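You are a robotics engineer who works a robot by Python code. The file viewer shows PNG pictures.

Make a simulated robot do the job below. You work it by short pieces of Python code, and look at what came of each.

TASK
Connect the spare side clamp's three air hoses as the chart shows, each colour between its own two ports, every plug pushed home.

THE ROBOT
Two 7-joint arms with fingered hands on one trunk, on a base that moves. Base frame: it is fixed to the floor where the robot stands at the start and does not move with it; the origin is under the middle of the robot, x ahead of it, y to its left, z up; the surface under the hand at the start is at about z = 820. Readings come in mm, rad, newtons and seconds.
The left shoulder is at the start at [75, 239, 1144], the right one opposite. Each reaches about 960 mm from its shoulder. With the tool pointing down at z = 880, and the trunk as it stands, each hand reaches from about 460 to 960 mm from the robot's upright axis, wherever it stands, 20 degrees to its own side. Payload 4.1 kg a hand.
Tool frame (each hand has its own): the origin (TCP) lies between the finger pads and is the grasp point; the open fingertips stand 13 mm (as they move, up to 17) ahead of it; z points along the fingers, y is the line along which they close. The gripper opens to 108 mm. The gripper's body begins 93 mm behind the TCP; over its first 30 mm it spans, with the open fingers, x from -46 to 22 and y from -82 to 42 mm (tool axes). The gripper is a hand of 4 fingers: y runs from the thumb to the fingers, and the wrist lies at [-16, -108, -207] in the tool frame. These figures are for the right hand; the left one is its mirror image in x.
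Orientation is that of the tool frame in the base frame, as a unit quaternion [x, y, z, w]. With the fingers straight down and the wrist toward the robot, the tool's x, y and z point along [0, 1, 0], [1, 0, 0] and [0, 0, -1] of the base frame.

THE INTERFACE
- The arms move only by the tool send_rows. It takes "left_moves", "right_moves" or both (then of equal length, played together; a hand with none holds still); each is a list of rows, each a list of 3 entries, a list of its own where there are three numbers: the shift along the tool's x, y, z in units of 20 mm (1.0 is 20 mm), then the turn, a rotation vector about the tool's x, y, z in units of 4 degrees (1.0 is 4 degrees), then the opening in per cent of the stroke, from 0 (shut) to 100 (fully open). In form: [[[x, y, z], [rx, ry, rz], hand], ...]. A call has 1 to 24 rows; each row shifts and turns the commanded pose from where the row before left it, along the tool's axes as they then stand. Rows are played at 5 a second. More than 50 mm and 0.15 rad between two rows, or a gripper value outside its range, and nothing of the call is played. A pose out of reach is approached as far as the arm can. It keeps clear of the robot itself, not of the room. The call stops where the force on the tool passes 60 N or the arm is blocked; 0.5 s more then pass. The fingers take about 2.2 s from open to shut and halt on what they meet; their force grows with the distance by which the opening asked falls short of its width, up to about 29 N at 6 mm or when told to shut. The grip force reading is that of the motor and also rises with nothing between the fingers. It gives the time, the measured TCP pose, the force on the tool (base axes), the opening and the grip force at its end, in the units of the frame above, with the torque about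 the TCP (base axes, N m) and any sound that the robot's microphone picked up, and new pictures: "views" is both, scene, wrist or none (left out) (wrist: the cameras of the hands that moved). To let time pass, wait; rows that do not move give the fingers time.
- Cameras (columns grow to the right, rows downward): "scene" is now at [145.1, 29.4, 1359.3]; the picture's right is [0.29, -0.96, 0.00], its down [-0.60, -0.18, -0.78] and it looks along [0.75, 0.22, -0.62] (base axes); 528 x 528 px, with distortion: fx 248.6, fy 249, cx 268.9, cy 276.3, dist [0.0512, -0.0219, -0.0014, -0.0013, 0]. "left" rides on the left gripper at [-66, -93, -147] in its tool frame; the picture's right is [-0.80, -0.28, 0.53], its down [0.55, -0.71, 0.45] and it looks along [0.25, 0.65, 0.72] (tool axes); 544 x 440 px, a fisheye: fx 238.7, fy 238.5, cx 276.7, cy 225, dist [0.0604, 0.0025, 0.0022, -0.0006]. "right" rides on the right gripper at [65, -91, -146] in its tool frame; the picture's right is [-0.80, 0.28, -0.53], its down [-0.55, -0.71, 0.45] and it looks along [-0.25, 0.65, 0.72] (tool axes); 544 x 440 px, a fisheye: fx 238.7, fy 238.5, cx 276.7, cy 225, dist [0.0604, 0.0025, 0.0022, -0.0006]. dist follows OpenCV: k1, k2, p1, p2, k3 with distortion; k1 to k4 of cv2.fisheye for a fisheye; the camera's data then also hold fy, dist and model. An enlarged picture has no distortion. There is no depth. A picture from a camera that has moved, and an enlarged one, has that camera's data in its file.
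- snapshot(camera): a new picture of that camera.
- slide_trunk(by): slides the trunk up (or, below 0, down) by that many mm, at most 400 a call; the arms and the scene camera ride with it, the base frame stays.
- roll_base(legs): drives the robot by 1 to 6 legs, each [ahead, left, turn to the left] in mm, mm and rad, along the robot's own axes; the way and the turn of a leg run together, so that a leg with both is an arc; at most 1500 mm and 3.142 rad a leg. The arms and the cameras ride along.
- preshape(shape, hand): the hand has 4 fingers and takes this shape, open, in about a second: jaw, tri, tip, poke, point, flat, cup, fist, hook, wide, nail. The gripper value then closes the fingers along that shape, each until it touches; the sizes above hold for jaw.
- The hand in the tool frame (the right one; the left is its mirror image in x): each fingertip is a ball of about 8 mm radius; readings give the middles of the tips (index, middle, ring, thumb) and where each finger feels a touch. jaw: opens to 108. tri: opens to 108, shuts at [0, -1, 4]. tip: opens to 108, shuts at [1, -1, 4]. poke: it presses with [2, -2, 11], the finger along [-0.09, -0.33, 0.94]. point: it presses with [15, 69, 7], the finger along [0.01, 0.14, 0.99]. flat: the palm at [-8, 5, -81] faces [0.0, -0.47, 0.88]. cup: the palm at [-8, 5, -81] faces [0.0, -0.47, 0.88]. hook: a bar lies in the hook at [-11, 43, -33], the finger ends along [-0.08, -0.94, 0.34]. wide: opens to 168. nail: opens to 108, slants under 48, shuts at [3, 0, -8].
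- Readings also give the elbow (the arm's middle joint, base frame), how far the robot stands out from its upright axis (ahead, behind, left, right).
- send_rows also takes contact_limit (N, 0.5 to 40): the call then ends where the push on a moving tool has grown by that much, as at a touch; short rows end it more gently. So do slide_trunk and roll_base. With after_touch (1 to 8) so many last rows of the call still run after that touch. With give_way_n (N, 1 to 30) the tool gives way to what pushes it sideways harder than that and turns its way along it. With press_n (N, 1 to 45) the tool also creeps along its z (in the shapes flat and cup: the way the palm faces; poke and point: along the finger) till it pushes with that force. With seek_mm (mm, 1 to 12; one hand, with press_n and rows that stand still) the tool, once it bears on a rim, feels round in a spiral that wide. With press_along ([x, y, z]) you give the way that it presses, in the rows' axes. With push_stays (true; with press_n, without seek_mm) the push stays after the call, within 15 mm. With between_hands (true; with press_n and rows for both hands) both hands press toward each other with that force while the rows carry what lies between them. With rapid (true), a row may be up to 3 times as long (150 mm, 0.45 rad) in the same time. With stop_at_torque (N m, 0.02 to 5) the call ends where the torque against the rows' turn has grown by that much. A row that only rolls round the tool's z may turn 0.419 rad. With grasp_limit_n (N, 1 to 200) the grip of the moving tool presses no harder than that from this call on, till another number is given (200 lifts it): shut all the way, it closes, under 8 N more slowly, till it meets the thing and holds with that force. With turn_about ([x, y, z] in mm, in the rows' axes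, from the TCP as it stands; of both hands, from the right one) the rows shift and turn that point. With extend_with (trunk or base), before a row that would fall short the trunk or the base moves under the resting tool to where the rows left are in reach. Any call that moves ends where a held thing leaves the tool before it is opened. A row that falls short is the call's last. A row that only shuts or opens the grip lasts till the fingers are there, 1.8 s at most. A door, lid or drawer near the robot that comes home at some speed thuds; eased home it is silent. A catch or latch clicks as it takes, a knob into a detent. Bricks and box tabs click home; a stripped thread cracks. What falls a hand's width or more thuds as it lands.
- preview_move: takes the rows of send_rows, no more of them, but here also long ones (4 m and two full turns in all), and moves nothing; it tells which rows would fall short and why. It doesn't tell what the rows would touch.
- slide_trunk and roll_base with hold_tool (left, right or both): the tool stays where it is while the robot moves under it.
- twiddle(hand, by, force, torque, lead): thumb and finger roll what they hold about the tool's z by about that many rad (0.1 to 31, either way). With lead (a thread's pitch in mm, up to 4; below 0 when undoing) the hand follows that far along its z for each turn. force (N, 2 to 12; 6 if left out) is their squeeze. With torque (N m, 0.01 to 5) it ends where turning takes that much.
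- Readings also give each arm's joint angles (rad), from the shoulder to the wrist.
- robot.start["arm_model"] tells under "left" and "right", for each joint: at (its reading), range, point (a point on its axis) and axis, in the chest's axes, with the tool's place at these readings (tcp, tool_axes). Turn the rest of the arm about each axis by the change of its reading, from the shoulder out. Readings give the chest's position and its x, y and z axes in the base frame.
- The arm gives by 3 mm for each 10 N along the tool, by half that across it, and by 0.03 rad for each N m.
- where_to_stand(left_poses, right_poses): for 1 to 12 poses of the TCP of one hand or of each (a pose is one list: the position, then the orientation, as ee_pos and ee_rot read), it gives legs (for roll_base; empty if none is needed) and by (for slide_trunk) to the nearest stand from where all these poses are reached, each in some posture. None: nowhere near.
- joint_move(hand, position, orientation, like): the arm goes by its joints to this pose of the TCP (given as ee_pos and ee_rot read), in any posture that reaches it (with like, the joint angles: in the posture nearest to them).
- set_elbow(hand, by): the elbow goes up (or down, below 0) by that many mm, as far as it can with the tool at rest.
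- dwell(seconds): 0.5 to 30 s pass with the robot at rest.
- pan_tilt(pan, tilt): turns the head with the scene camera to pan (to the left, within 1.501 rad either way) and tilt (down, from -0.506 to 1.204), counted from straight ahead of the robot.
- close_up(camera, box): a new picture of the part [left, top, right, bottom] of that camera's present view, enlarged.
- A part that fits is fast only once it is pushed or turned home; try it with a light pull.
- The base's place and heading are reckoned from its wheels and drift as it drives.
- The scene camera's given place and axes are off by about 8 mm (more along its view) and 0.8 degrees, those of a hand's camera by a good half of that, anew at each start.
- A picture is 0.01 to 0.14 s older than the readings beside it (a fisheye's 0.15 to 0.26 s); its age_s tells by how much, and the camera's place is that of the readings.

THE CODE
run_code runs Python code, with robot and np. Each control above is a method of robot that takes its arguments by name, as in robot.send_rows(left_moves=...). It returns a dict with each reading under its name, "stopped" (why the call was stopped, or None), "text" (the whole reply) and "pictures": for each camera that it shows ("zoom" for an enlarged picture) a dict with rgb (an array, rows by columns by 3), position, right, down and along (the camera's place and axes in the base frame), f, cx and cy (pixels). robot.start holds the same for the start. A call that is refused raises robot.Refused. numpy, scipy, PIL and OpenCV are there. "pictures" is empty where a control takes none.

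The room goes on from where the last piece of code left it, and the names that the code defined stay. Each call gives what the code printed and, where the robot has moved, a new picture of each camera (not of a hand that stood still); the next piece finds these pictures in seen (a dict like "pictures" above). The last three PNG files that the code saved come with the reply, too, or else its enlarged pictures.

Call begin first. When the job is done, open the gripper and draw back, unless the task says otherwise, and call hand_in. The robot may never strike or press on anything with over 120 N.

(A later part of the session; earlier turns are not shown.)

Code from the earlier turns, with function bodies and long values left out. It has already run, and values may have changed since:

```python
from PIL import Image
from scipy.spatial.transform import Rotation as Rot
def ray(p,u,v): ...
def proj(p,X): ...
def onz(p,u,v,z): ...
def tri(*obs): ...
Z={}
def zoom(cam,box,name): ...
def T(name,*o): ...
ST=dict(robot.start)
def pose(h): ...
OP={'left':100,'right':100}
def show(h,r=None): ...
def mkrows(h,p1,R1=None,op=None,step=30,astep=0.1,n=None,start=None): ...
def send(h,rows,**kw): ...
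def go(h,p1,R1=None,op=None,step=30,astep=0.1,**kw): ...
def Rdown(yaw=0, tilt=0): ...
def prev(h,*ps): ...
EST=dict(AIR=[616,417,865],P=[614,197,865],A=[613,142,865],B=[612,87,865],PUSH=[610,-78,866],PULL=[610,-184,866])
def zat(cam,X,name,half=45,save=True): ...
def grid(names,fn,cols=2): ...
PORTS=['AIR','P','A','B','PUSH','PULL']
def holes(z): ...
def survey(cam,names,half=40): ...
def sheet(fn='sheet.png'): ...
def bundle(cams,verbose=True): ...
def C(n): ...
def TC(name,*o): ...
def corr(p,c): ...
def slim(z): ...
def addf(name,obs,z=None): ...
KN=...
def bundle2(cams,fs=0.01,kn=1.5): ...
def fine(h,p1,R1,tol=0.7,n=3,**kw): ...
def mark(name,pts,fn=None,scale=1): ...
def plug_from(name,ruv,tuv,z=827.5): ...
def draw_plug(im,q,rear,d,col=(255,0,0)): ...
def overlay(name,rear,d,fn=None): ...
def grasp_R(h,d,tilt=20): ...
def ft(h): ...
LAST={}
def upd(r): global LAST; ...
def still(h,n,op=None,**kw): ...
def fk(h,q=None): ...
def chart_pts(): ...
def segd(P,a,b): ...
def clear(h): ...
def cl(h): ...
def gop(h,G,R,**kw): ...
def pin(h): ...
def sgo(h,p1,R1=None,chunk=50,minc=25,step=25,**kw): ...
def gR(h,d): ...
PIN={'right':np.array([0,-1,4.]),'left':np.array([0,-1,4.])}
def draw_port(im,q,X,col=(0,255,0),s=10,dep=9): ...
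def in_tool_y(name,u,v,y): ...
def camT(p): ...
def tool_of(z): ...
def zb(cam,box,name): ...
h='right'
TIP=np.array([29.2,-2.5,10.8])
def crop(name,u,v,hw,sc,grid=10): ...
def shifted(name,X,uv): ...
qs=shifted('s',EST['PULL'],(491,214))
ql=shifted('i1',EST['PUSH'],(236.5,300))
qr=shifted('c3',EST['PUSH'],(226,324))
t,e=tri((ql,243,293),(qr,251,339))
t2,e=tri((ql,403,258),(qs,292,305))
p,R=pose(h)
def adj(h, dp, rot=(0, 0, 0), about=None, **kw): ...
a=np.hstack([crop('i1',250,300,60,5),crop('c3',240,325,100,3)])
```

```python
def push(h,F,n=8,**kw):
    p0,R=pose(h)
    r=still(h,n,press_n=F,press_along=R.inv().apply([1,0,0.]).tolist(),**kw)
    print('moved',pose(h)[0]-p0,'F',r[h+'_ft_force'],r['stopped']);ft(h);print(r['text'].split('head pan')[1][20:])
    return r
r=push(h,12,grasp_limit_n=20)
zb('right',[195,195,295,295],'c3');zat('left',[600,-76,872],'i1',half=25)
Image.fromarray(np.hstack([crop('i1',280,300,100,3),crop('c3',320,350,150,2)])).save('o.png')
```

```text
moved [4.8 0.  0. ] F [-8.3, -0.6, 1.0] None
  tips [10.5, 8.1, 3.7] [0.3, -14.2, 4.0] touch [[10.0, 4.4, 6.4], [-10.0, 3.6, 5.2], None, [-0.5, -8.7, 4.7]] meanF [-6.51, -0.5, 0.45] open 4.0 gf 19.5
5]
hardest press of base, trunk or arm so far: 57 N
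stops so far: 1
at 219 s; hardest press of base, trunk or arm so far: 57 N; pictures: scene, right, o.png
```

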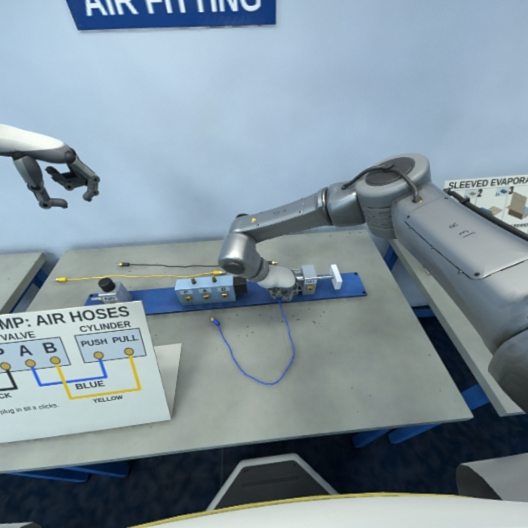

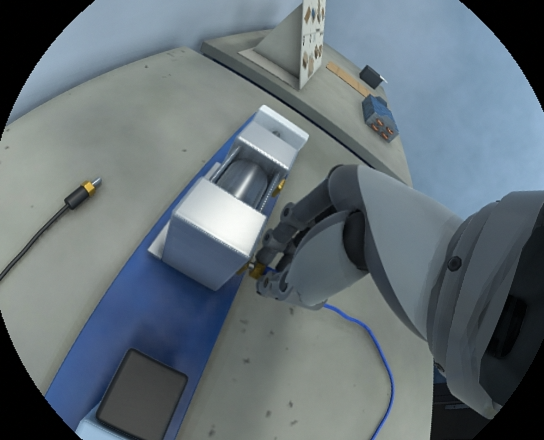

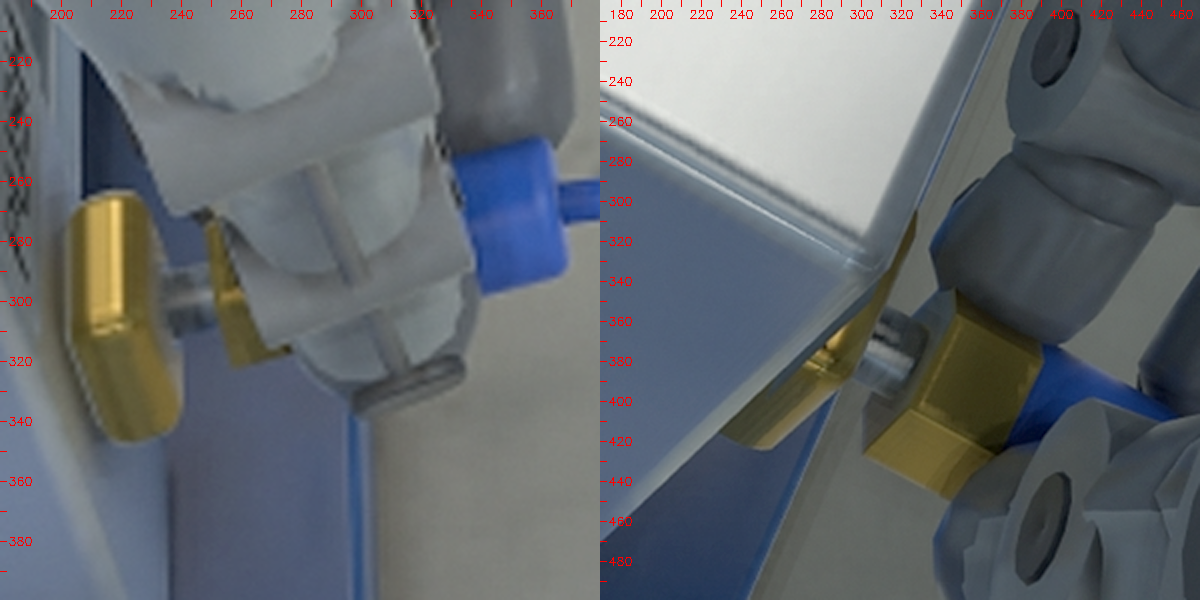

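```python
r=push(h,18,n=10,grasp_limit_n=26);print(r['text'][-900:])
zb('right',[195,195,295,295],'c3');zat('left',[600,-76,872],'i1',half=25)
Image.fromarray(np.hstack([crop('i1',280,300,100,3),crop('c3',320,350,150,2)])).save('o.png')
```

```text
moved [7.3 1.1 3.6] F [-14.8, 0.3, 7.0] None
  tips [9.4, 7.8, 4.3] [0.6, -11.2, 3.1] touch [[10.9, 5.1, 4.6], [-8.7, 3.2, 8.5], None, [0.7, -7.0, 7.1]] meanF [-13.77, -0.83, 5.03] open 5.0 gf 4.5
5]
hardest press of base, trunk or arm so far: 57 N
stops so far: 1
, 881.2]
right_ee_rot: [1.0, -0.008, 0.029, -0.002]
right_ft_force: [-14.8, 0.3, 7.0]
right_mean force: [-13.77, -0.83, 5.03]
right_moment: [0.04, 0.09, -0.02]
right_opening: 5.0
right_grasp_force: 4.5
right_shape: tri
right_fingertips: [[9.4, 7.8, 4.3], [-9.3, 7.6, 2.9], [-27.0, -7.1, -63.7], [0.6, -11.2, 3.1]]
right_touch: [[10.9, 5.1, 4.6], [-8.7, 3.2, 8.5], -, [0.7, -7.0, 7.1]]
right_joint angles: [1.449, 0.367, -1.749, 1.232, -1.789, 1.66, -0.333]
right_elbow: [471.2, -241.0, 1255.8]
right joints allow a turn about the tool's z of: [3.665, -4.014]
trunk travel left (down, up): [-798.0, 142.0]
robot x, y, heading: [-1.0, 2.0, -0.0]
stands out: [679.0, 289.0, 615.0, 323.0]
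chest position: [2.8, 2.5, 1291.3]
chest axes: [[1.0, 0.0012, -0.0017], [-0.0012, 1.0, -0.0017], [0.0017, 0.0017, 1.0]]
head pan, tilt: [-0.101, 0.85]
hardest press of base, trunk or arm so far: 57 N
stops so far: 1
at 222 s; hardest press of base, trunk or arm so far: 57 N; pictures: scene, right, o.png
```

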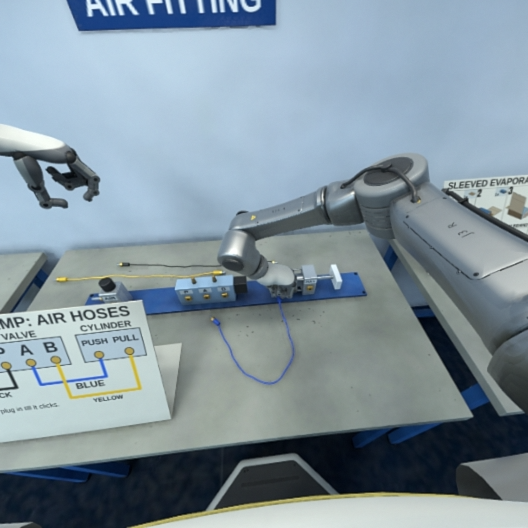

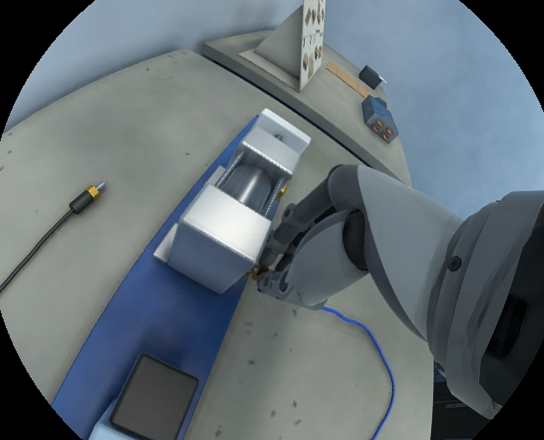

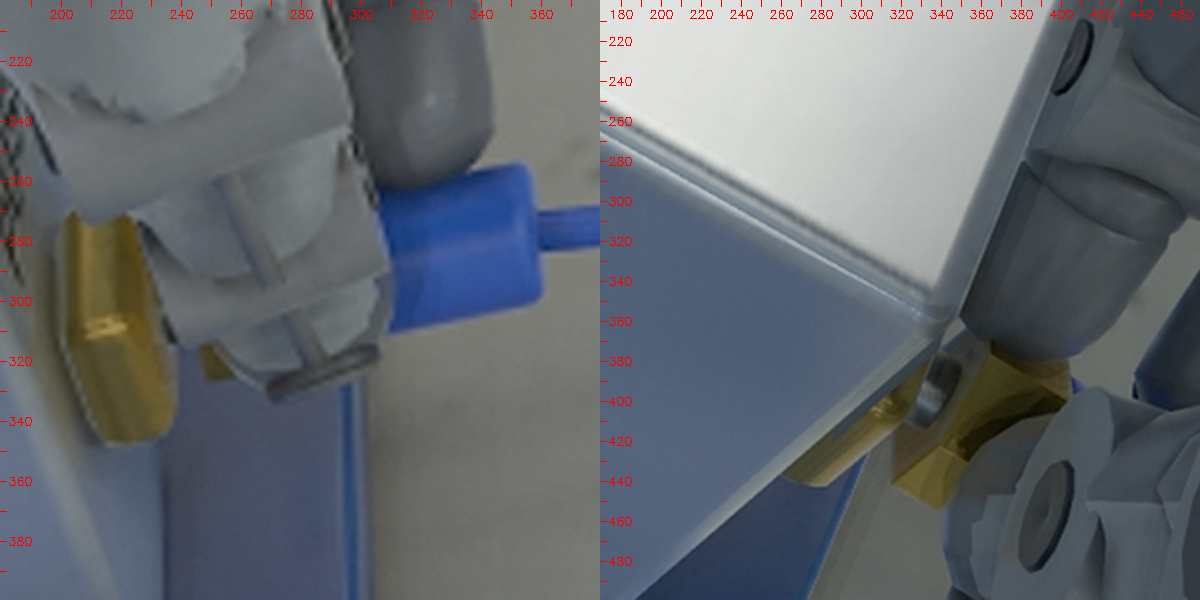

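```python
p,R=pose(h)
r=go(h,p+[-2,0,0],R,op=24);r=still(h,2);show(h)
r=go(h,[570,-77,895],Rdown(-90));show(h)
zb('right',[170,195,290,315],'c3');zat('left',[600,-76,872],'i1',half=25);zat('scene',[590,-76,872],'s',half=40)
```

```text
right p [592.7 -79.5 877.7] axes [[0.998, -0.016, 0.064], [-0.016, -1.0, -0.003], [0.064, 0.001, -0.998]] F [0.4, 0.1, 0.5] M [0.02, 0.0, 0.02] open 26.7 gf 0.1 elbow [473.7, -241.7, 1258.8] stop None
right p [571.1 -76.1 893.6] axes [[1.0, 0.0, 0.0], [0.0, -1.0, 0.002], [0.0, -0.002, -1.0]] F [0.0, -0.9, 0.1] M [0.04, 0.01, -0.02] open 27.2 gf 0.1 elbow [471.7, -248.9, 1266.6] stop None
at 224 s; hardest press of base, trunk or arm so far: 57 N; pictures: scene, right, 405_zoom.png, 407_zoom.png, 409_zoom.png
```

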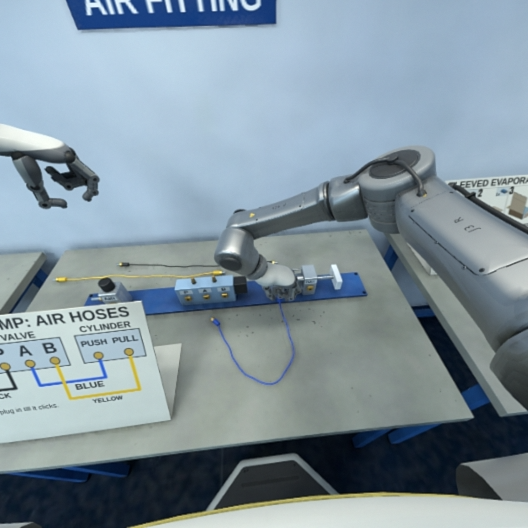

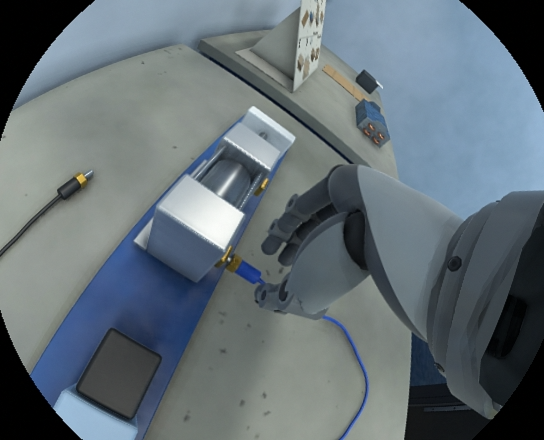

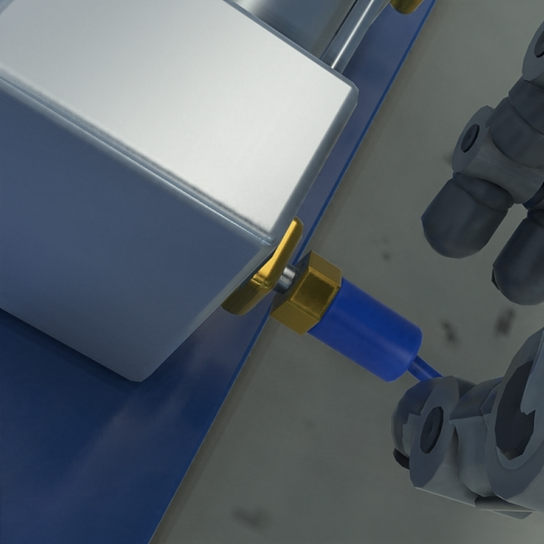

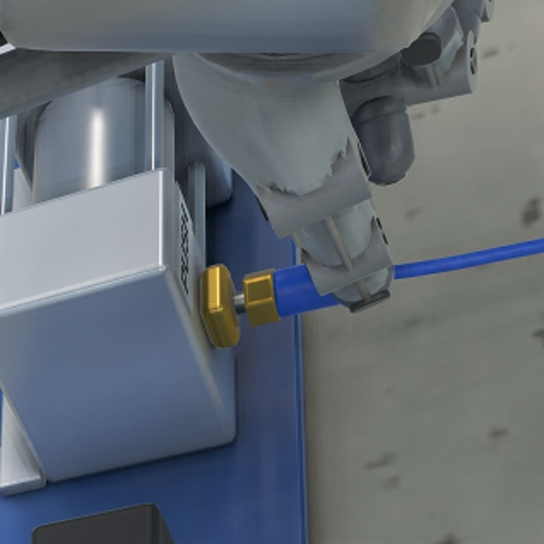

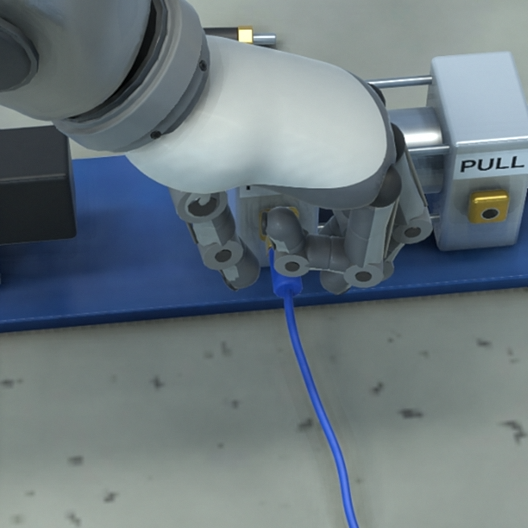

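```python
r=go(h,[585,-78.3,872.5],Rdown(-90),step=8);show(h)
r=still(h,3,op=0,grasp_limit_n=200);show(h);ft(h)
r=push(h,22,n=10);print(r['text'][:200])
zb('right',[195,195,295,295],'c3');zat('left',[600,-76,872],'i1',half=25)
Image.fromarray(np.hstack([crop('i1',280,300,100,3),crop('c3',320,350,150,2)])).save('o.png')
```

```text
right p [586.1 -79.1 873.4] axes [[1.0, 0.0, 0.0], [0.0, -1.0, 0.002], [0.0, -0.002, -1.0]] F [0.3, -0.1, 0.2] M [0.03, -0.03, -0.02] open 27.2 gf 0.0 elbow [473.7, -243.1, 1253.3] stop None
right p [586.1 -79.9 873.9] axes [[1.0, 0.0, 0.002], [-0.0, -1.0, 0.002], [0.002, -0.002, -1.0]] F [0.8, 1.0, 2.4] M [-0.01, -0.02, 0.05] open 6.9 gf 29.3 elbow [472.2, -241.2, 1253.5] stop None
  tips [3.4, 8.0, 4.4] [-0.3, -14.6, 2.3] touch [[5.1, 3.8, 4.1], [-7.9, 3.2, 4.8], None, [-0.4, -9.9, 3.9]] meanF [-0.4, -0.1, 0.51] open 6.9 gf 29.3
>> heard: snap
moved [3.1 1.  0.2] F [-22.5, -2.4, 5.0] None
  tips [3.4, 8.0, 4.4] [-0.5, -15.1, 2.3] touch [[5.5, 4.1, 5.3], [-10.4, 2.6, 3.9], None, [-0.2, -9.7, 3.9]] meanF [-17.81, -1.31, 3.86] open 6.2 gf 28.9
5]
heard: snap
hardest press of base, trunk or arm so far: 57 N
stops so far: 1
clock: 229.4
left_ee_pos: [617.2, 330.1, 1201.1]
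left_ee_rot: [0.966, 0.259, -0.001, -0.002]
left_ft_force: [0.5, 0.5, 1.1]
left_mean force: [-0.02, 0.07, 0.11]
left_moment: [0.01, -0.01, -0.05]
left_
at 229 s; hardest press of base, trunk or arm so far: 57 N; pictures: scene, right, o.png
```

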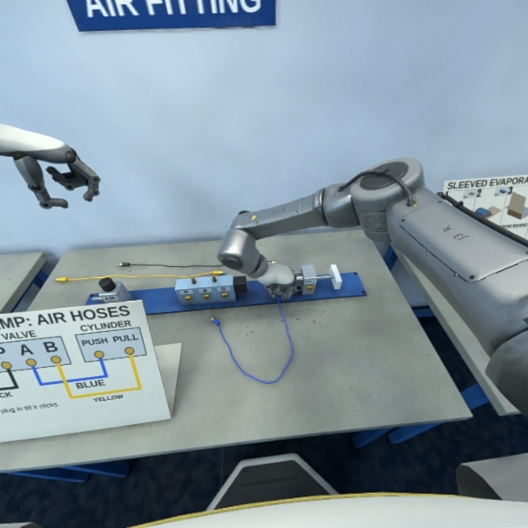

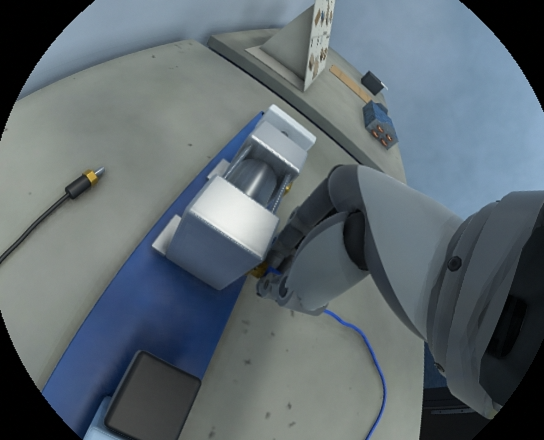

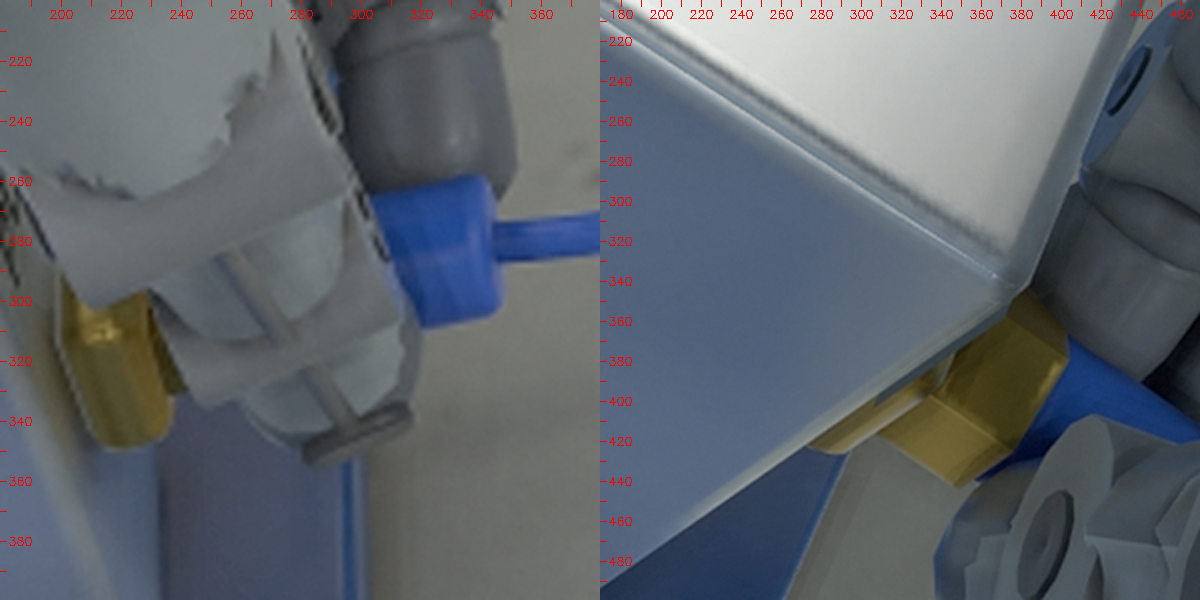

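```python
def pulltest(h,F=5):
    p0,R=pose(h)
    r=still(h,8,press_n=F,press_along=R.inv().apply([-1,0,0.]).tolist())
    print('pull moved',pose(h)[0]-p0,'F',r[h+'_ft_force'],r['stopped'])
pulltest(h)
r=still(h,2,op=24);show(h)
r=go(h,[560,-78,900],Rdown(-90));show(h)
zb('right',[170,195,290,315],'c3');zat('left',[600,-76,872],'i1',half=25)
```

```text
pull moved [-2.3 -0.3 -0.1] F [6.0, 0.0, 1.8] None
right p [587.  -79.1 874.1] axes [[1.0, 0.0, 0.004], [-0.0, -1.0, 0.004], [0.004, -0.004, -1.0]] F [-0.2, 0.7, 0.5] M [0.04, 0.03, -0.01] open 27.4 gf 0.1 elbow [473.4, -240.5, 1254.8] stop None
right p [558.2 -79.  898. ] axes [[1.0, 0.002, -0.002], [0.002, -1.0, -0.008], [-0.002, 0.008, -1.0]] F [0.1, -0.7, 0.3] M [-0.03, 0.0, 0.0] open 27.4 gf 0.1 elbow [474.1, -255.6, 1272.5] stop None
at 234 s; hardest press of base, trunk or arm so far: 57 N; pictures: scene, right, 421_zoom.png, 423_zoom.png
```

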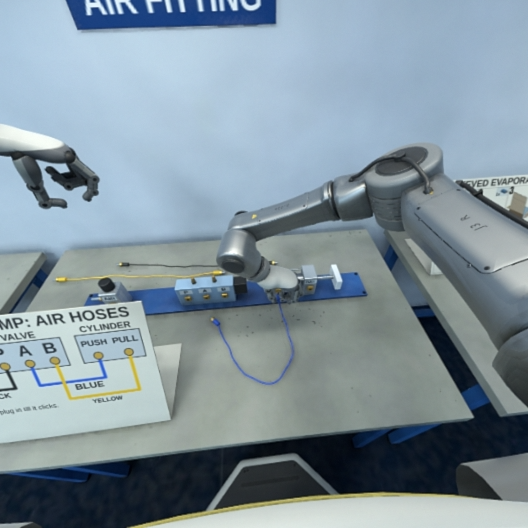

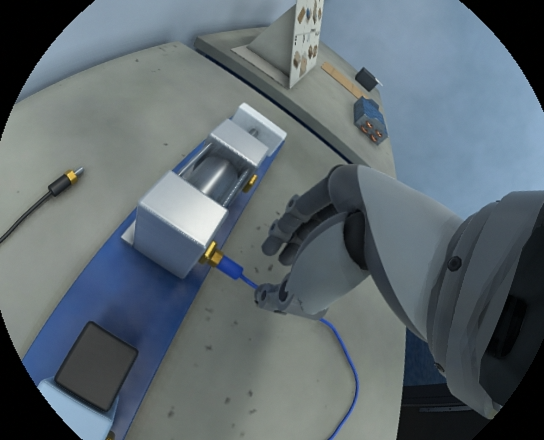

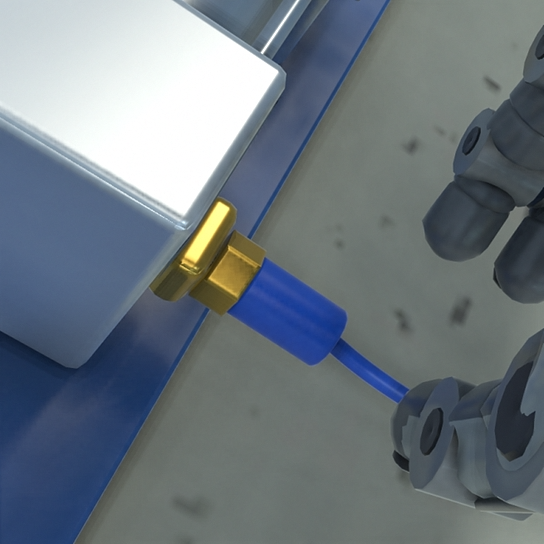

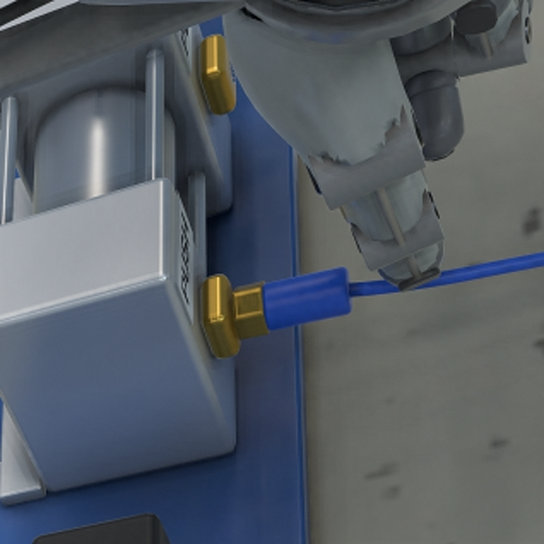

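```python
r=sgo('right',[560,-150,1000],Rdown(-60));r=sgo('right',[640,-270,970],Rdown(60));show('right')
upd(robot.preshape(shape='tri',hand='left'));OP['left']=26
prev('left',([600,250,1200],Rdown(0)),([560,120,1100],Rdown(90)),([500,100,920],Rdown(90)),([560,115,833],Rdown(130)),([590,144,876],Rdown(90)))
r=sgo('left',[620,230,1180],Rdown(20));r=sgo('left',[560,120,1080],Rdown(90));show('left');print(cl('left'))
upd(robot.dwell(seconds=0.5));survey('left',PORTS)
r=sgo('left',[480,70,930],Rdown(90));show('left');print(clear('left'))
upd(robot.dwell(seconds=0.5));survey('left',PORTS);survey('right',PORTS);sheet()
```

```text
right p [ 640.8 -268.5  971.5] axes [[-0.867, 0.499, 0.001], [0.499, 0.867, -0.002], [-0.002, -0.001, -1.0]] F [-0.5, 0.2, 0.3] M [0.0, -0.02, 0.01] open 27.4 gf 0.0 elbow [409.7, -392.6, 1456.8] stop None
left hand would fall short: row 8, 9, 10, 11, 12, 13, 14 (row 8: the arm would meet the robot's body; short by 28.0 mm and 0.0 rad; another posture of the arm reaches the last pose; with extend_with the robot looks for a place from which the rows are in reach)
left fingertips at the last pose, as now bent (base frame): [[598.0, 205.0, 872.0], [579.0, 204.0, 872.0], [562.0, 136.0, 935.0], [582.0, 84.0, 874.0]]
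left p [ 559.5  121.2 1081. ] axes [[-1.0, -0.006, -0.004], [-0.006, 1.0, 0.002], [0.004, 0.002, -1.0]] F [-1.1, 0.2, 0.0] M [-0.01, 0.0, 0.03] open 26.5 gf 0.0 elbow [404.9, 205.6, 1539.6] stop None
('hand', 82)

left p [ 524.8   98.4 1015.2] axes [[-1.0, -0.004, -0.004], [-0.004, 1.0, 0.002], [0.004, 0.002, -1.0]] F [-0.2, -0.6, -0.9] M [-0.02, 0.01, 0.01] open 26.5 gf 0.1 elbow [378.6, 86.6, 1526.3] stop None
{'upper': np.float64(341.384764580635), 'fore': np.float64(213.89115503299075), 'wrist': np.float64(149.53576925870163), 'cam': np.float64(170.79444597261136), 'hand': np.float64(74.99585927439507)}
at 263 s; hardest press of base, trunk or arm so far: 57 N; pictures: scene, right, left, 463_zoom.png, 464_zoom.png, 465_zoom.png
```

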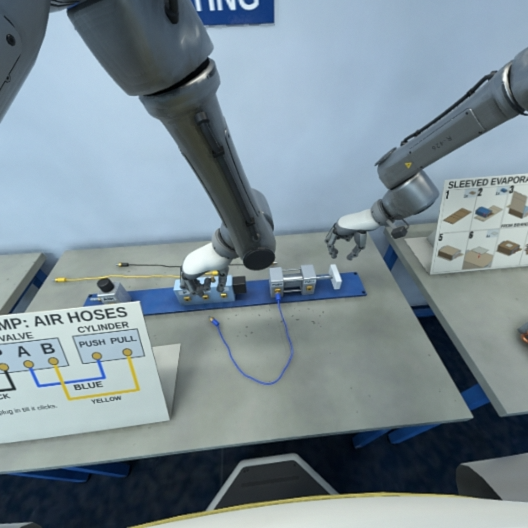

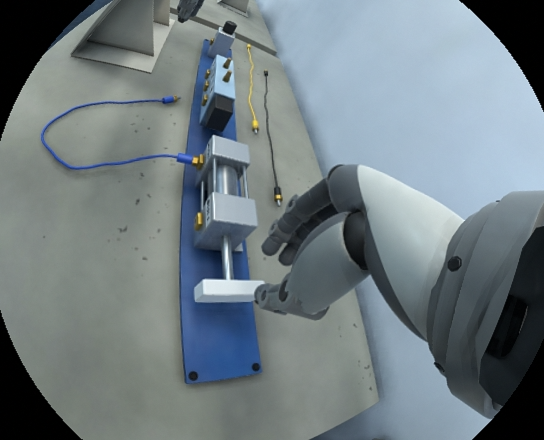

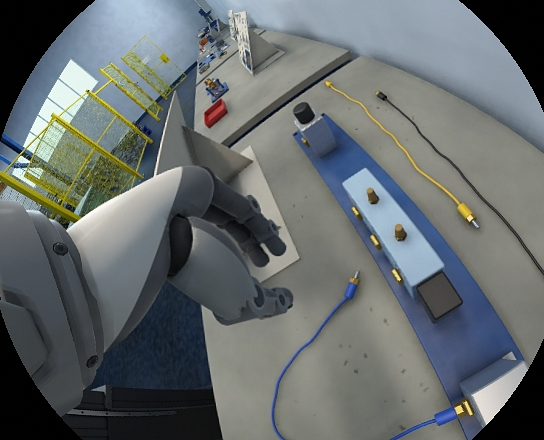

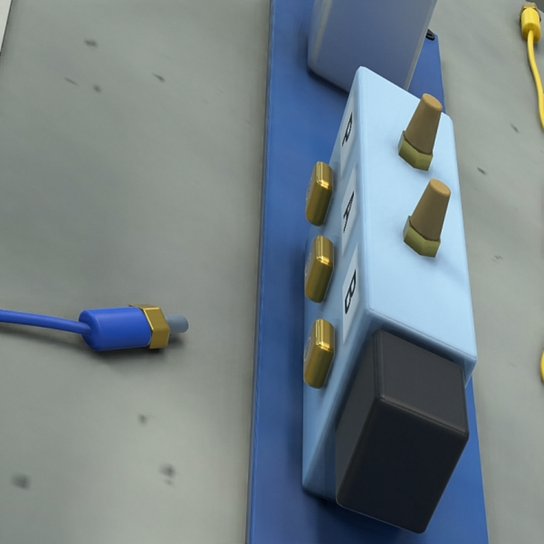

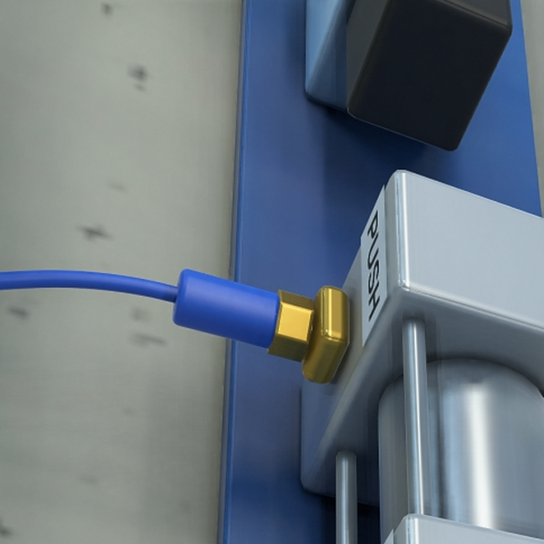

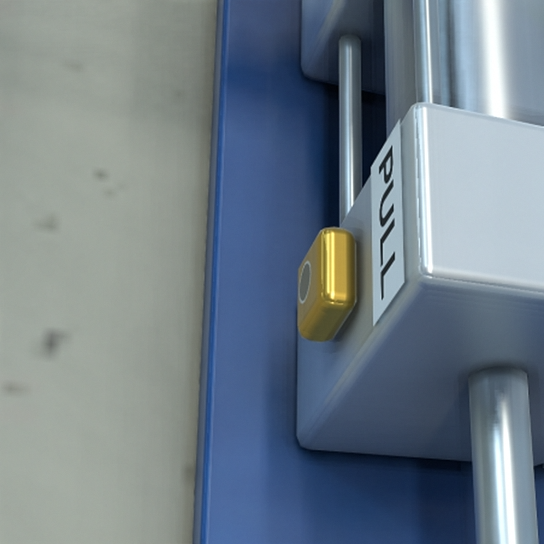

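```python
print(LAST['text'][-600:])
r=go('left',[560,125,1080],Rdown(90));show('left');print(r['text'][-300:])
r=upd(robot.set_elbow(hand='left',by=-80));show('left');print(r['left_joint angles'],clear('left'))
```

```text
g: 27.4
right_grasp_force: 0.0
right_shape: tri
right_fingertips: [[8.7, 19.2, 4.3], [-10.2, 21.5, 3.1], [-27.0, -8.6, -59.4], [-0.9, -22.0, 3.3]]
right_joint angles: [1.915, 0.885, -2.548, 1.536, -2.719, -0.417, -1.737]
right_elbow: [409.2, -396.4, 1461.7]
trunk travel left (down, up): [-798.0, 142.0]
robot x, y, heading: [-1.0, 2.0, -0.0]
stands out: [701.0, 289.0, 312.0, 471.0]
chest position: [5.2, -1.1, 1290.4]
chest axes: [[1.0, 0.0012, -0.0045], [-0.0012, 1.0, 0.0015], [0.0045, -0.0015, 1.0]]
head pan, tilt: [-0.101, 0.85]
hardest press of base, trunk or arm so far: 57 N
stops so far: 1
left p [ 560.2  126.2 1076.4] axes [[-1.0, 0.002, -0.0], [0.002, 1.0, -0.004], [-0.0, -0.004, -1.0]] F [-0.7, 0.6, -0.1] M [0.01, -0.01, 0.02] open 26.5 gf 0.2 elbow [374.1, 141.3, 1564.0] stop None
.0]
robot x, y, heading: [-1.0, 2.0, -0.0]
stands out: [701.0, 289.0, 305.0, 471.0]
chest position: [5.2, -0.8, 1290.6]
chest axes: [[1.0, 0.0011, -0.0046], [-0.0011, 1.0, 0.0013], [0.0046, -0.0013, 1.0]]
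head pan, tilt: [-0.101, 0.85]
hardest press of base, trunk or arm so far: 57 N
stops so far: 1
left p [ 559.4  125.7 1079.3] axes [[-1.0, 0.006, 0.0], [0.006, 1.0, 0.0], [0.0, 0.0, -1.0]] F [1.1, -0.2, -0.1] M [0.0, 0.03, 0.0] open 26.5 gf 0.2 elbow [407.5, 215.8, 1537.7] stop None
[2.197, 0.496, -2.206, 1.988, 1.988, -1.283, 3.026] {'upper': np.float64(333.00144325384866), 'fore': np.float64(239.7747255772842), 'wrist': np.float64(172.90013165925257), 'cam': np.float64(193.82636237313858), 'hand': np.float64(79.17186012455153)}
at 265 s; hardest press of base, trunk or arm so far: 57 N; pictures: scene, left
```

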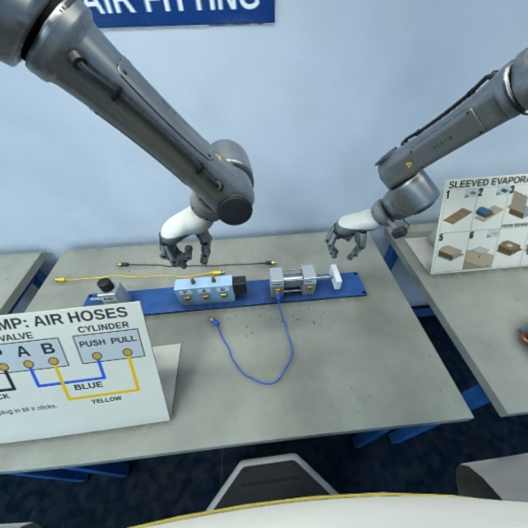

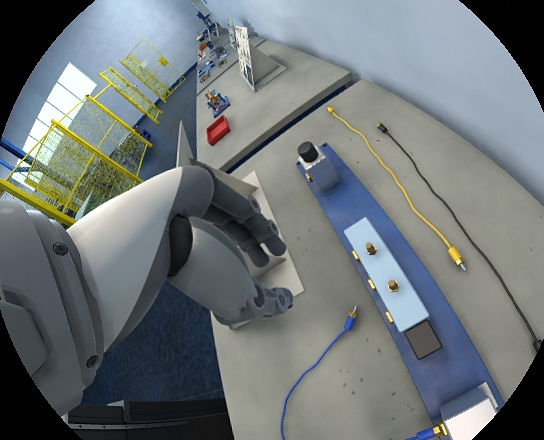

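```python
r=sgo('left',[600,200,1230],Rdown(45));show('left');print(r['left_joint angles'])
try:
    r=upd(robot.joint_move(hand='left',position=[600,200,1230],orientation=Rdown(45).as_quat().tolist(),like=[1.9,0.7,-1.5,1.6,-1.4,1.7,-1.0]));show('left');print(r['left_joint angles'],clear('left'));print(r['text'][-300:])
except robot.Refused as e: print(e)
```

```text
left p [ 601.3  199.1 1231. ] axes [[-0.7, 0.714, 0.005], [0.714, 0.7, 0.007], [0.001, 0.008, -1.0]] F [1.0, 0.0, -0.7] M [0.02, -0.02, 0.01] open 26.5 gf 0.0 elbow [319.0, 383.6, 1590.2] stop None
[2.342, 0.993, -2.164, 2.197, 1.524, -1.29, 2.25]
left p [ 600.2  201.6 1230.2] axes [[-0.708, 0.706, 0.0], [0.706, 0.708, 0.0], [0.0, 0.0, -1.0]] F [0.3, 0.2, 0.4] M [-0.03, -0.03, 0.02] open 26.6 gf 0.1 elbow [367.4, 435.4, 1489.3] stop None
[1.922, 1.072, -1.562, 1.801, -1.744, 1.672, -1.299] {'upper': np.float64(318.60345399791936), 'fore': np.float64(313.43607040475865), 'wrist': np.float64(255.80410125347993), 'cam': np.float64(277.10860468230453), 'hand': np.float64(150.58125535552924)}
2.0]
robot x, y, heading: [-1.0, 2.0, -0.0]
stands out: [701.0, 289.0, 511.0, 470.0]
chest position: [5.7, 0.4, 1290.8]
chest axes: [[1.0, 0.0012, -0.0046], [-0.0012, 1.0, 0.0003], [0.0046, -0.0003, 1.0]]
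head pan, tilt: [-0.101, 0.85]
hardest press of base, trunk or arm so far: 57 N
stops so far: 1
at 275 s; hardest press of base, trunk or arm so far: 57 N; pictures: scene, left
```

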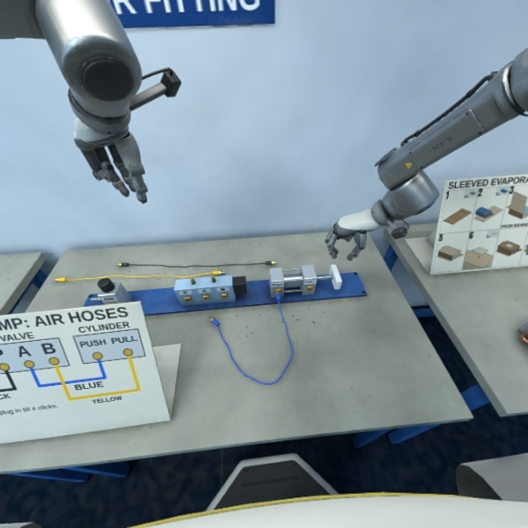

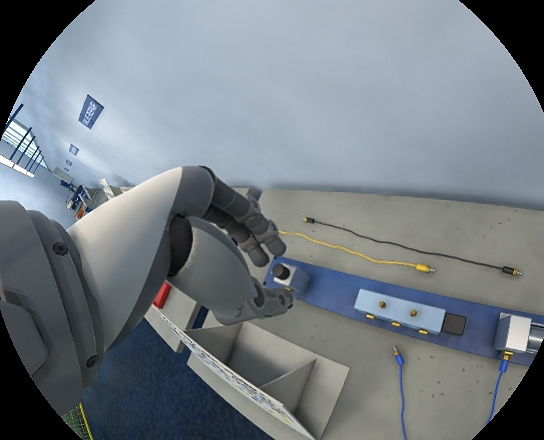

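```python
h='left'
prev('left',([560,120,1080],Rdown(70)),([480,70,930],Rdown(70)),([500,100,900],Rdown(110)),([560,115,833],Rdown(130)),([590,144,876],Rdown(90)))
for p_,yw in (([560,100,1060],50),([490,60,950],50),([470,70,900],75),([500,100,900],115)):
    r=sgo(h,p_,Rdown(yw));print(pose(h)[0],ST['left_elbow'],cl(h),r['stopped'])
    if r['stopped'] or np.linalg.norm(pose(h)[0]-p_)>8:break
    upd(robot.dwell(seconds=0.5));survey(h,['AIR','P','A','B','PULL'])
sheet()
zat(h,[560,115,827],'p1',half=45);Image.fromarray(Z['p1']['rgb']).save('p1.png')
z=zb(h,[205,195,325,315],'f');Image.fromarray(z['rgb']).save('f.png');print(ST['left_fingertips'],z['tool'][0],pose(h)[0])
```

```text
every row is in reach
left fingertips at the last pose, as now bent (base frame): [[599.0, 165.0, 871.0], [580.0, 165.0, 872.0], [563.0, 135.0, 936.0], [589.0, 121.0, 873.0]]
[ 558.9   99.9 1061.4] [451.8, 331.8, 1400.9] ('hand', 94) None

[489.6  59.  949.7] [473.9, 273.0, 1320.0] ('hand', 97) None
P [274.7 293.4  12.9  37.8] 1.7; A [265.6 294.5  15.8  41.4] 2.1; B [251.6 297.   18.6  45.1] 2.6; 
[468.8  71.9 898.2] [470.4, 255.9, 1270.7] ('fore', 86) None
P [251.3 317.7  13.7  41. ] 4.1; A [238.8 323.4  17.6  46.1] 4.5; B [216.8 324.1  21.7  50.7] 5.0; 
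[498.6  99.8 900.1] [469.0, 289.1, 1252.3] ('fore', 74) None

[[-8.9, 21.9, 4.6], [10.1, 22.9, 4.6], [27.0, -7.9, -60.1], [1.5, -21.6, 2.9]] [497.92 100.57 901.41] [498.5  99.7 900.1]
at 291 s; hardest press of base, trunk or arm so far: 57 N; pictures: scene, left, sheet.png, p1.png, f.png
```

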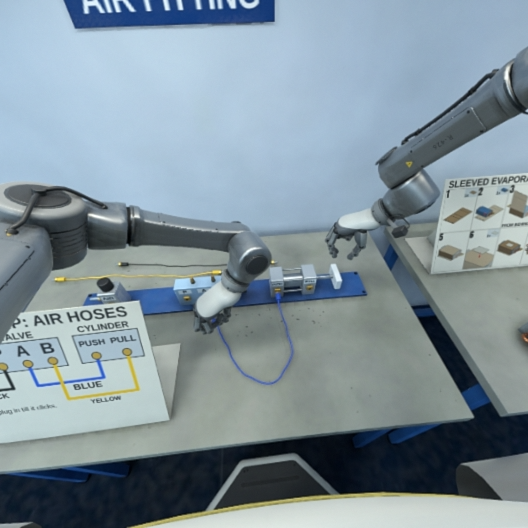

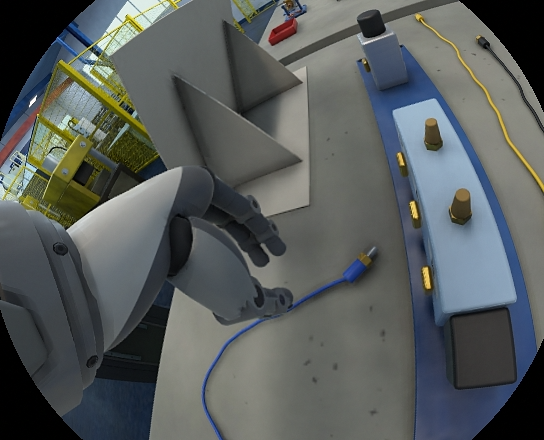

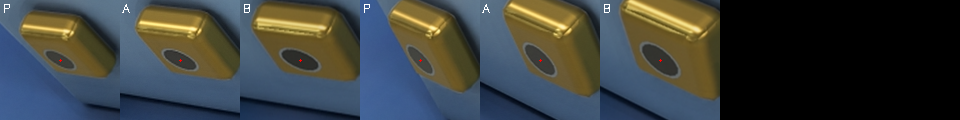

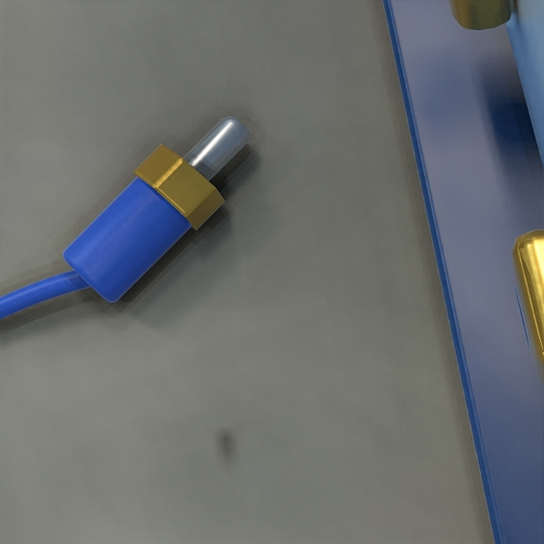

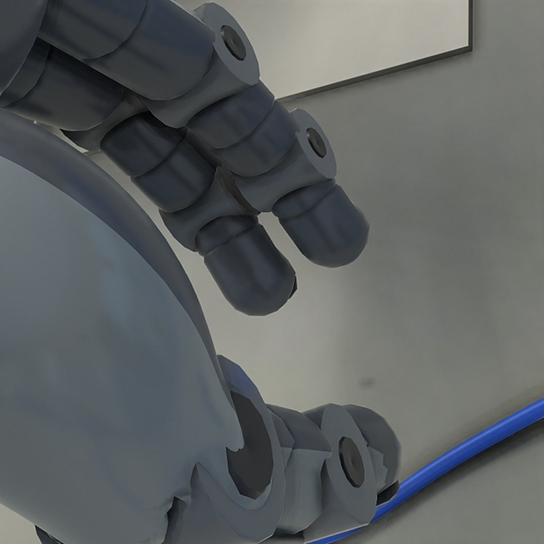

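```python
p,R=Z['f']['tool'];ft_=ST['left_fingertips']
KN+=[('left',slim(Z['f']),333,231,p+R.apply(ft_[0])),('left',slim(Z['f']),259,279,p+R.apply(ft_[1])),('left',slim(Z['f']),361,446,p+R.apply(ft_[3]))]
P=bundle2(['right','left'],fs=0.002)
for n in PORTS:EST[n]=P[n]
rear,d=plug_from('p1',(92,278),(238,127));overlay('p1',rear,d)
Rg=gR(h,d);G=rear+d*13
r=sgo(h,G+[0,0,25]-Rg.apply(PIN[h]),Rg,step=15);show(h);print(cl(h))
upd(robot.dwell(seconds=0.5));zat(h,G,'p3',half=50);overlay('p3',rear,d)
```

```text
right [  2.77   0.84 -13.83] [0.47 0.   0.37] f% 0.05 sd [0.85 0.78 0.95] [0.14 0.14 0.08] 0.2
left [ 3.16 -2.72 -6.85] [-0.27 -0.27 -0.1 ] f% -0.04 sd [1.06 1.11 1.22] [0.2  0.17 0.13] 0.2
A [607.01 143.48 871.05] sd [0.54 0.59 1.21]
AIR [609.93 412.89 871.21] sd [1.11 1.36 1.75]
B [606.43  88.74 871.05] sd [0.55 0.54 1.21]
P [607.6  198.44 871.02] sd [0.51 0.53 1.2 ]
PULL [ 604.33 -177.43  869.88] sd [0.81 0.65 1.32]
PUSH [604.4  -76.33 871.38] sd [0.93 0.52 1.43]
right resid [1.2 1.5 1.5 0.8 1.2 1.  0.9 0.8 1.3 0.9 0.3 0.6 1.3 1.4 1.4 1.3 1.6 1.8 1.9 1.3 1.4 0.2 0.4 0.8 1.2 0.6 1.1 0.4 0.6 0.2 0.5 0.7 0.1 0.4 0.2 0.3 0.4
 0.3 0.5 0.2 0.  0.3]
left resid [0.3 1.1 1.4 1.2 0.8 0.7 0.9 1.2 1.  0.5 0.3 0.4 0.6 0.1 0.1 0.1]
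cost 50.35219537454741
rear [536.17 111.69 827.5 ] tip [567.07 139.45 827.5 ] len 41.5 heading 41.9
left p [546.3 121.1 857.2] axes [[-0.744, -0.668, 0.003], [-0.668, 0.744, -0.003], [-0.0, -0.004, -1.0]] F [-0.5, 0.0, -0.4] M [-0.01, 0.03, 0.01] open 26.6 gf 0.1 elbow [473.8, 198.1, 1326.5] stop None
('hand', 111)
at 295 s; hardest press of base, trunk or arm so far: 57 N; pictures: scene, left, p1_o.png, p3_o.png
```

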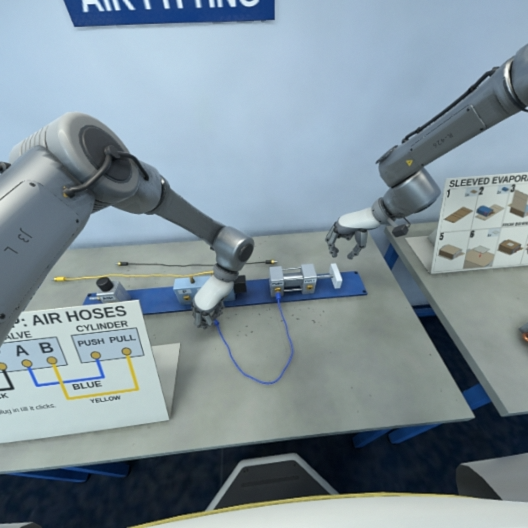

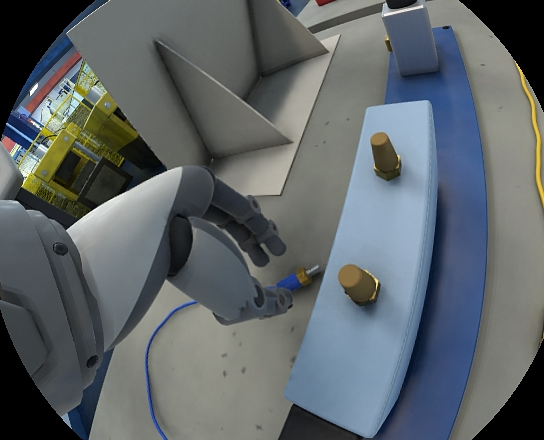

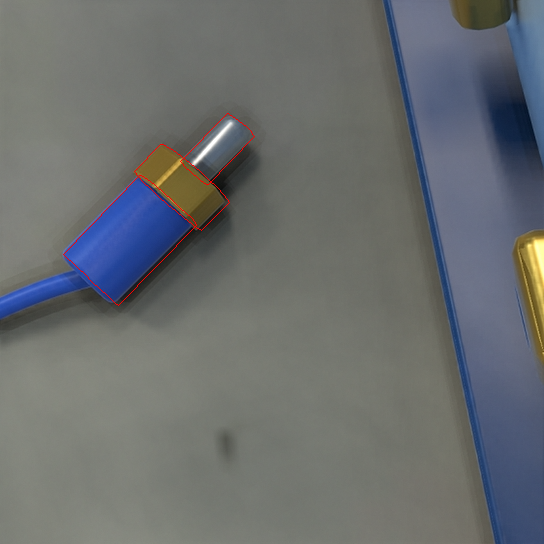

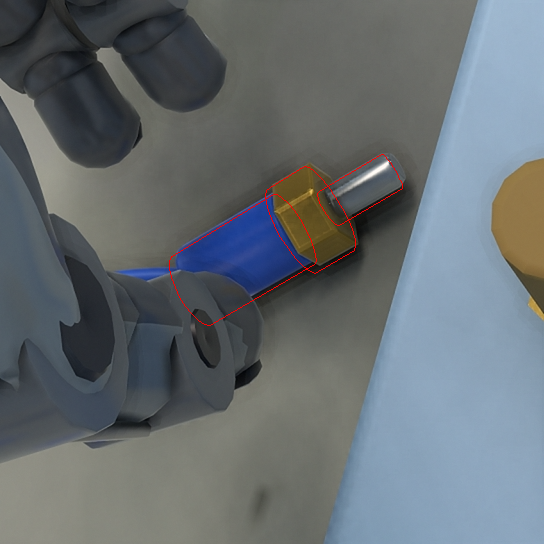

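```python
r=gop(h,G+[0,0,5],Rg,step=5,op=22,contact_limit=3);show(h);print(cl(h))
zat('right',[620,110,920],'i1',half=45)
```

```text
left p [543.9 120.6 836.1] axes [[-0.744, -0.668, -0.007], [-0.668, 0.744, 0.006], [0.001, 0.009, -1.0]] F [0.7, -0.3, 1.1] M [-0.01, 0.02, 0.0] open 23.1 gf 0.0 elbow [472.2, 216.4, 1290.6] stop None
('fore', 106)
at 297 s; hardest press of base, trunk or arm so far: 57 N; pictures: scene, left, 532_zoom.png
```

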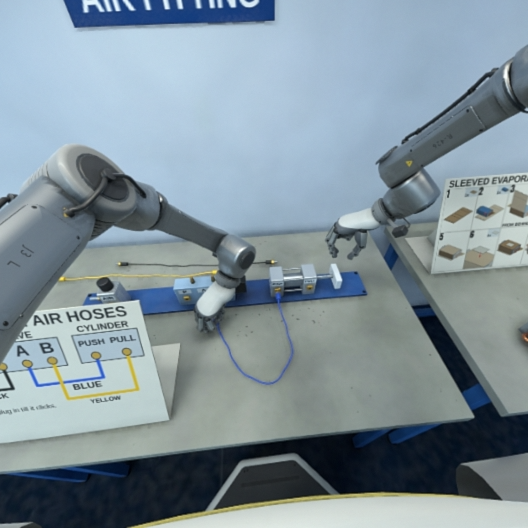

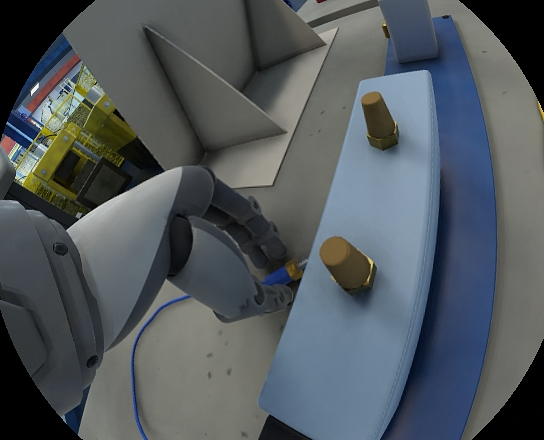

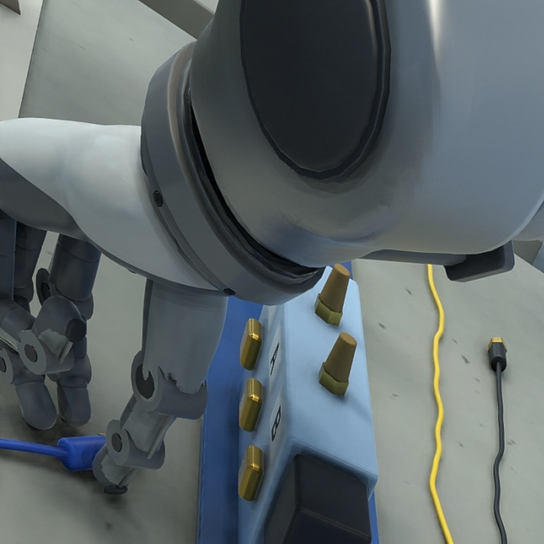

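```python
def grab(h):
    r=still(h,7,press_n=8);show(h);ft(h)
    r=still(h,4,op=0,press_n=8,grasp_limit_n=14);ft(h)
    p,R=pose(h)
    r=go(h,p+[0,0,12],R,step=6,grasp_limit_n=8);ft(h)
    return r
def Rins(h,pitch=5,yaw=0):
    return Rot.from_euler('z',yaw,degrees=True)*Rot.from_euler('y',-pitch,degrees=True)*Rdown(90 if h=='left' else -90)
TIPS={'right':np.array([29,-3,9.3]),'left':np.array([-29,-3,9.3])}
OWN={'right':[195,195,295,295],'left':[258,195,358,295]}
r=grab(h)
if not r['stopped']:
    Ri=Rins(h);TIP=TIPS[h]
    p,R=pose(h);r=go(h,[p[0]+5,135,872],Rdown(105),step=15,astep=0.09)
    r=go(h,EST['A']+[-8,0,0]-Ri.apply(TIP),Ri,step=10,astep=0.09);show(h);ft(h);print(cl(h))
zb(h,OWN[h],'c3');zat('right',EST['A']+[-10,0,0],'i1',half=25);zat('scene',EST['A']+[-30,0,0],'s',half=40)
```

```text
left p [544.5 120.8 832.7] axes [[-0.744, -0.668, -0.009], [-0.668, 0.744, 0.001], [0.006, 0.007, -1.0]] F [0.3, 0.1, 8.6] M [-0.11, -0.15, 0.04] open 25.0 gf 0.1 elbow [478.9, 215.4, 1286.6] stop None
  tips [-8.8, 19.1, 3.5] [1.0, -19.9, 2.6] touch [None, None, None, [-2.7, -23.1, 12.7]] meanF [0.29, 0.19, 6.0] open 25.0 gf 0.1
  tips [-9.6, 9.7, 4.6] [0.2, -13.6, 2.5] touch [[-10.5, 5.4, 6.0], [10.1, 4.9, 4.8], None, [-0.6, -11.5, 5.4]] meanF [2.1, -2.19, 8.33] open 6.9 gf 14.3
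  tips [-9.9, 10.6, 4.8] [-0.5, -15.2, 3.6] touch [[-10.8, 5.7, 7.3], [9.7, 5.2, 4.5], None, [0.0, -9.0, 5.4]] meanF None open 5.9 gf 8.9
left p [568.2 145.5 879. ] axes [[-0.996, 0.002, -0.088], [0.002, 1.0, 0.002], [0.088, 0.002, -0.996]] F [-0.3, -0.8, -0.4] M [-0.02, 0.0, 0.09] open 5.9 gf 7.6 elbow [475.1, 232.8, 1351.5] stop None
  tips [-10.2, 8.9, 4.6] [-0.5, -15.2, 3.6] touch [[-10.4, 4.1, 6.2], [8.8, 5.6, 4.5], None, [1.0, -9.5, 4.8]] meanF None open 5.9 gf 7.6
('hand', 93)
at 304 s; hardest press of base, trunk or arm so far: 57 N; pictures: scene, left, 539_zoom.png, 541_zoom.png, 543_zoom.png
```

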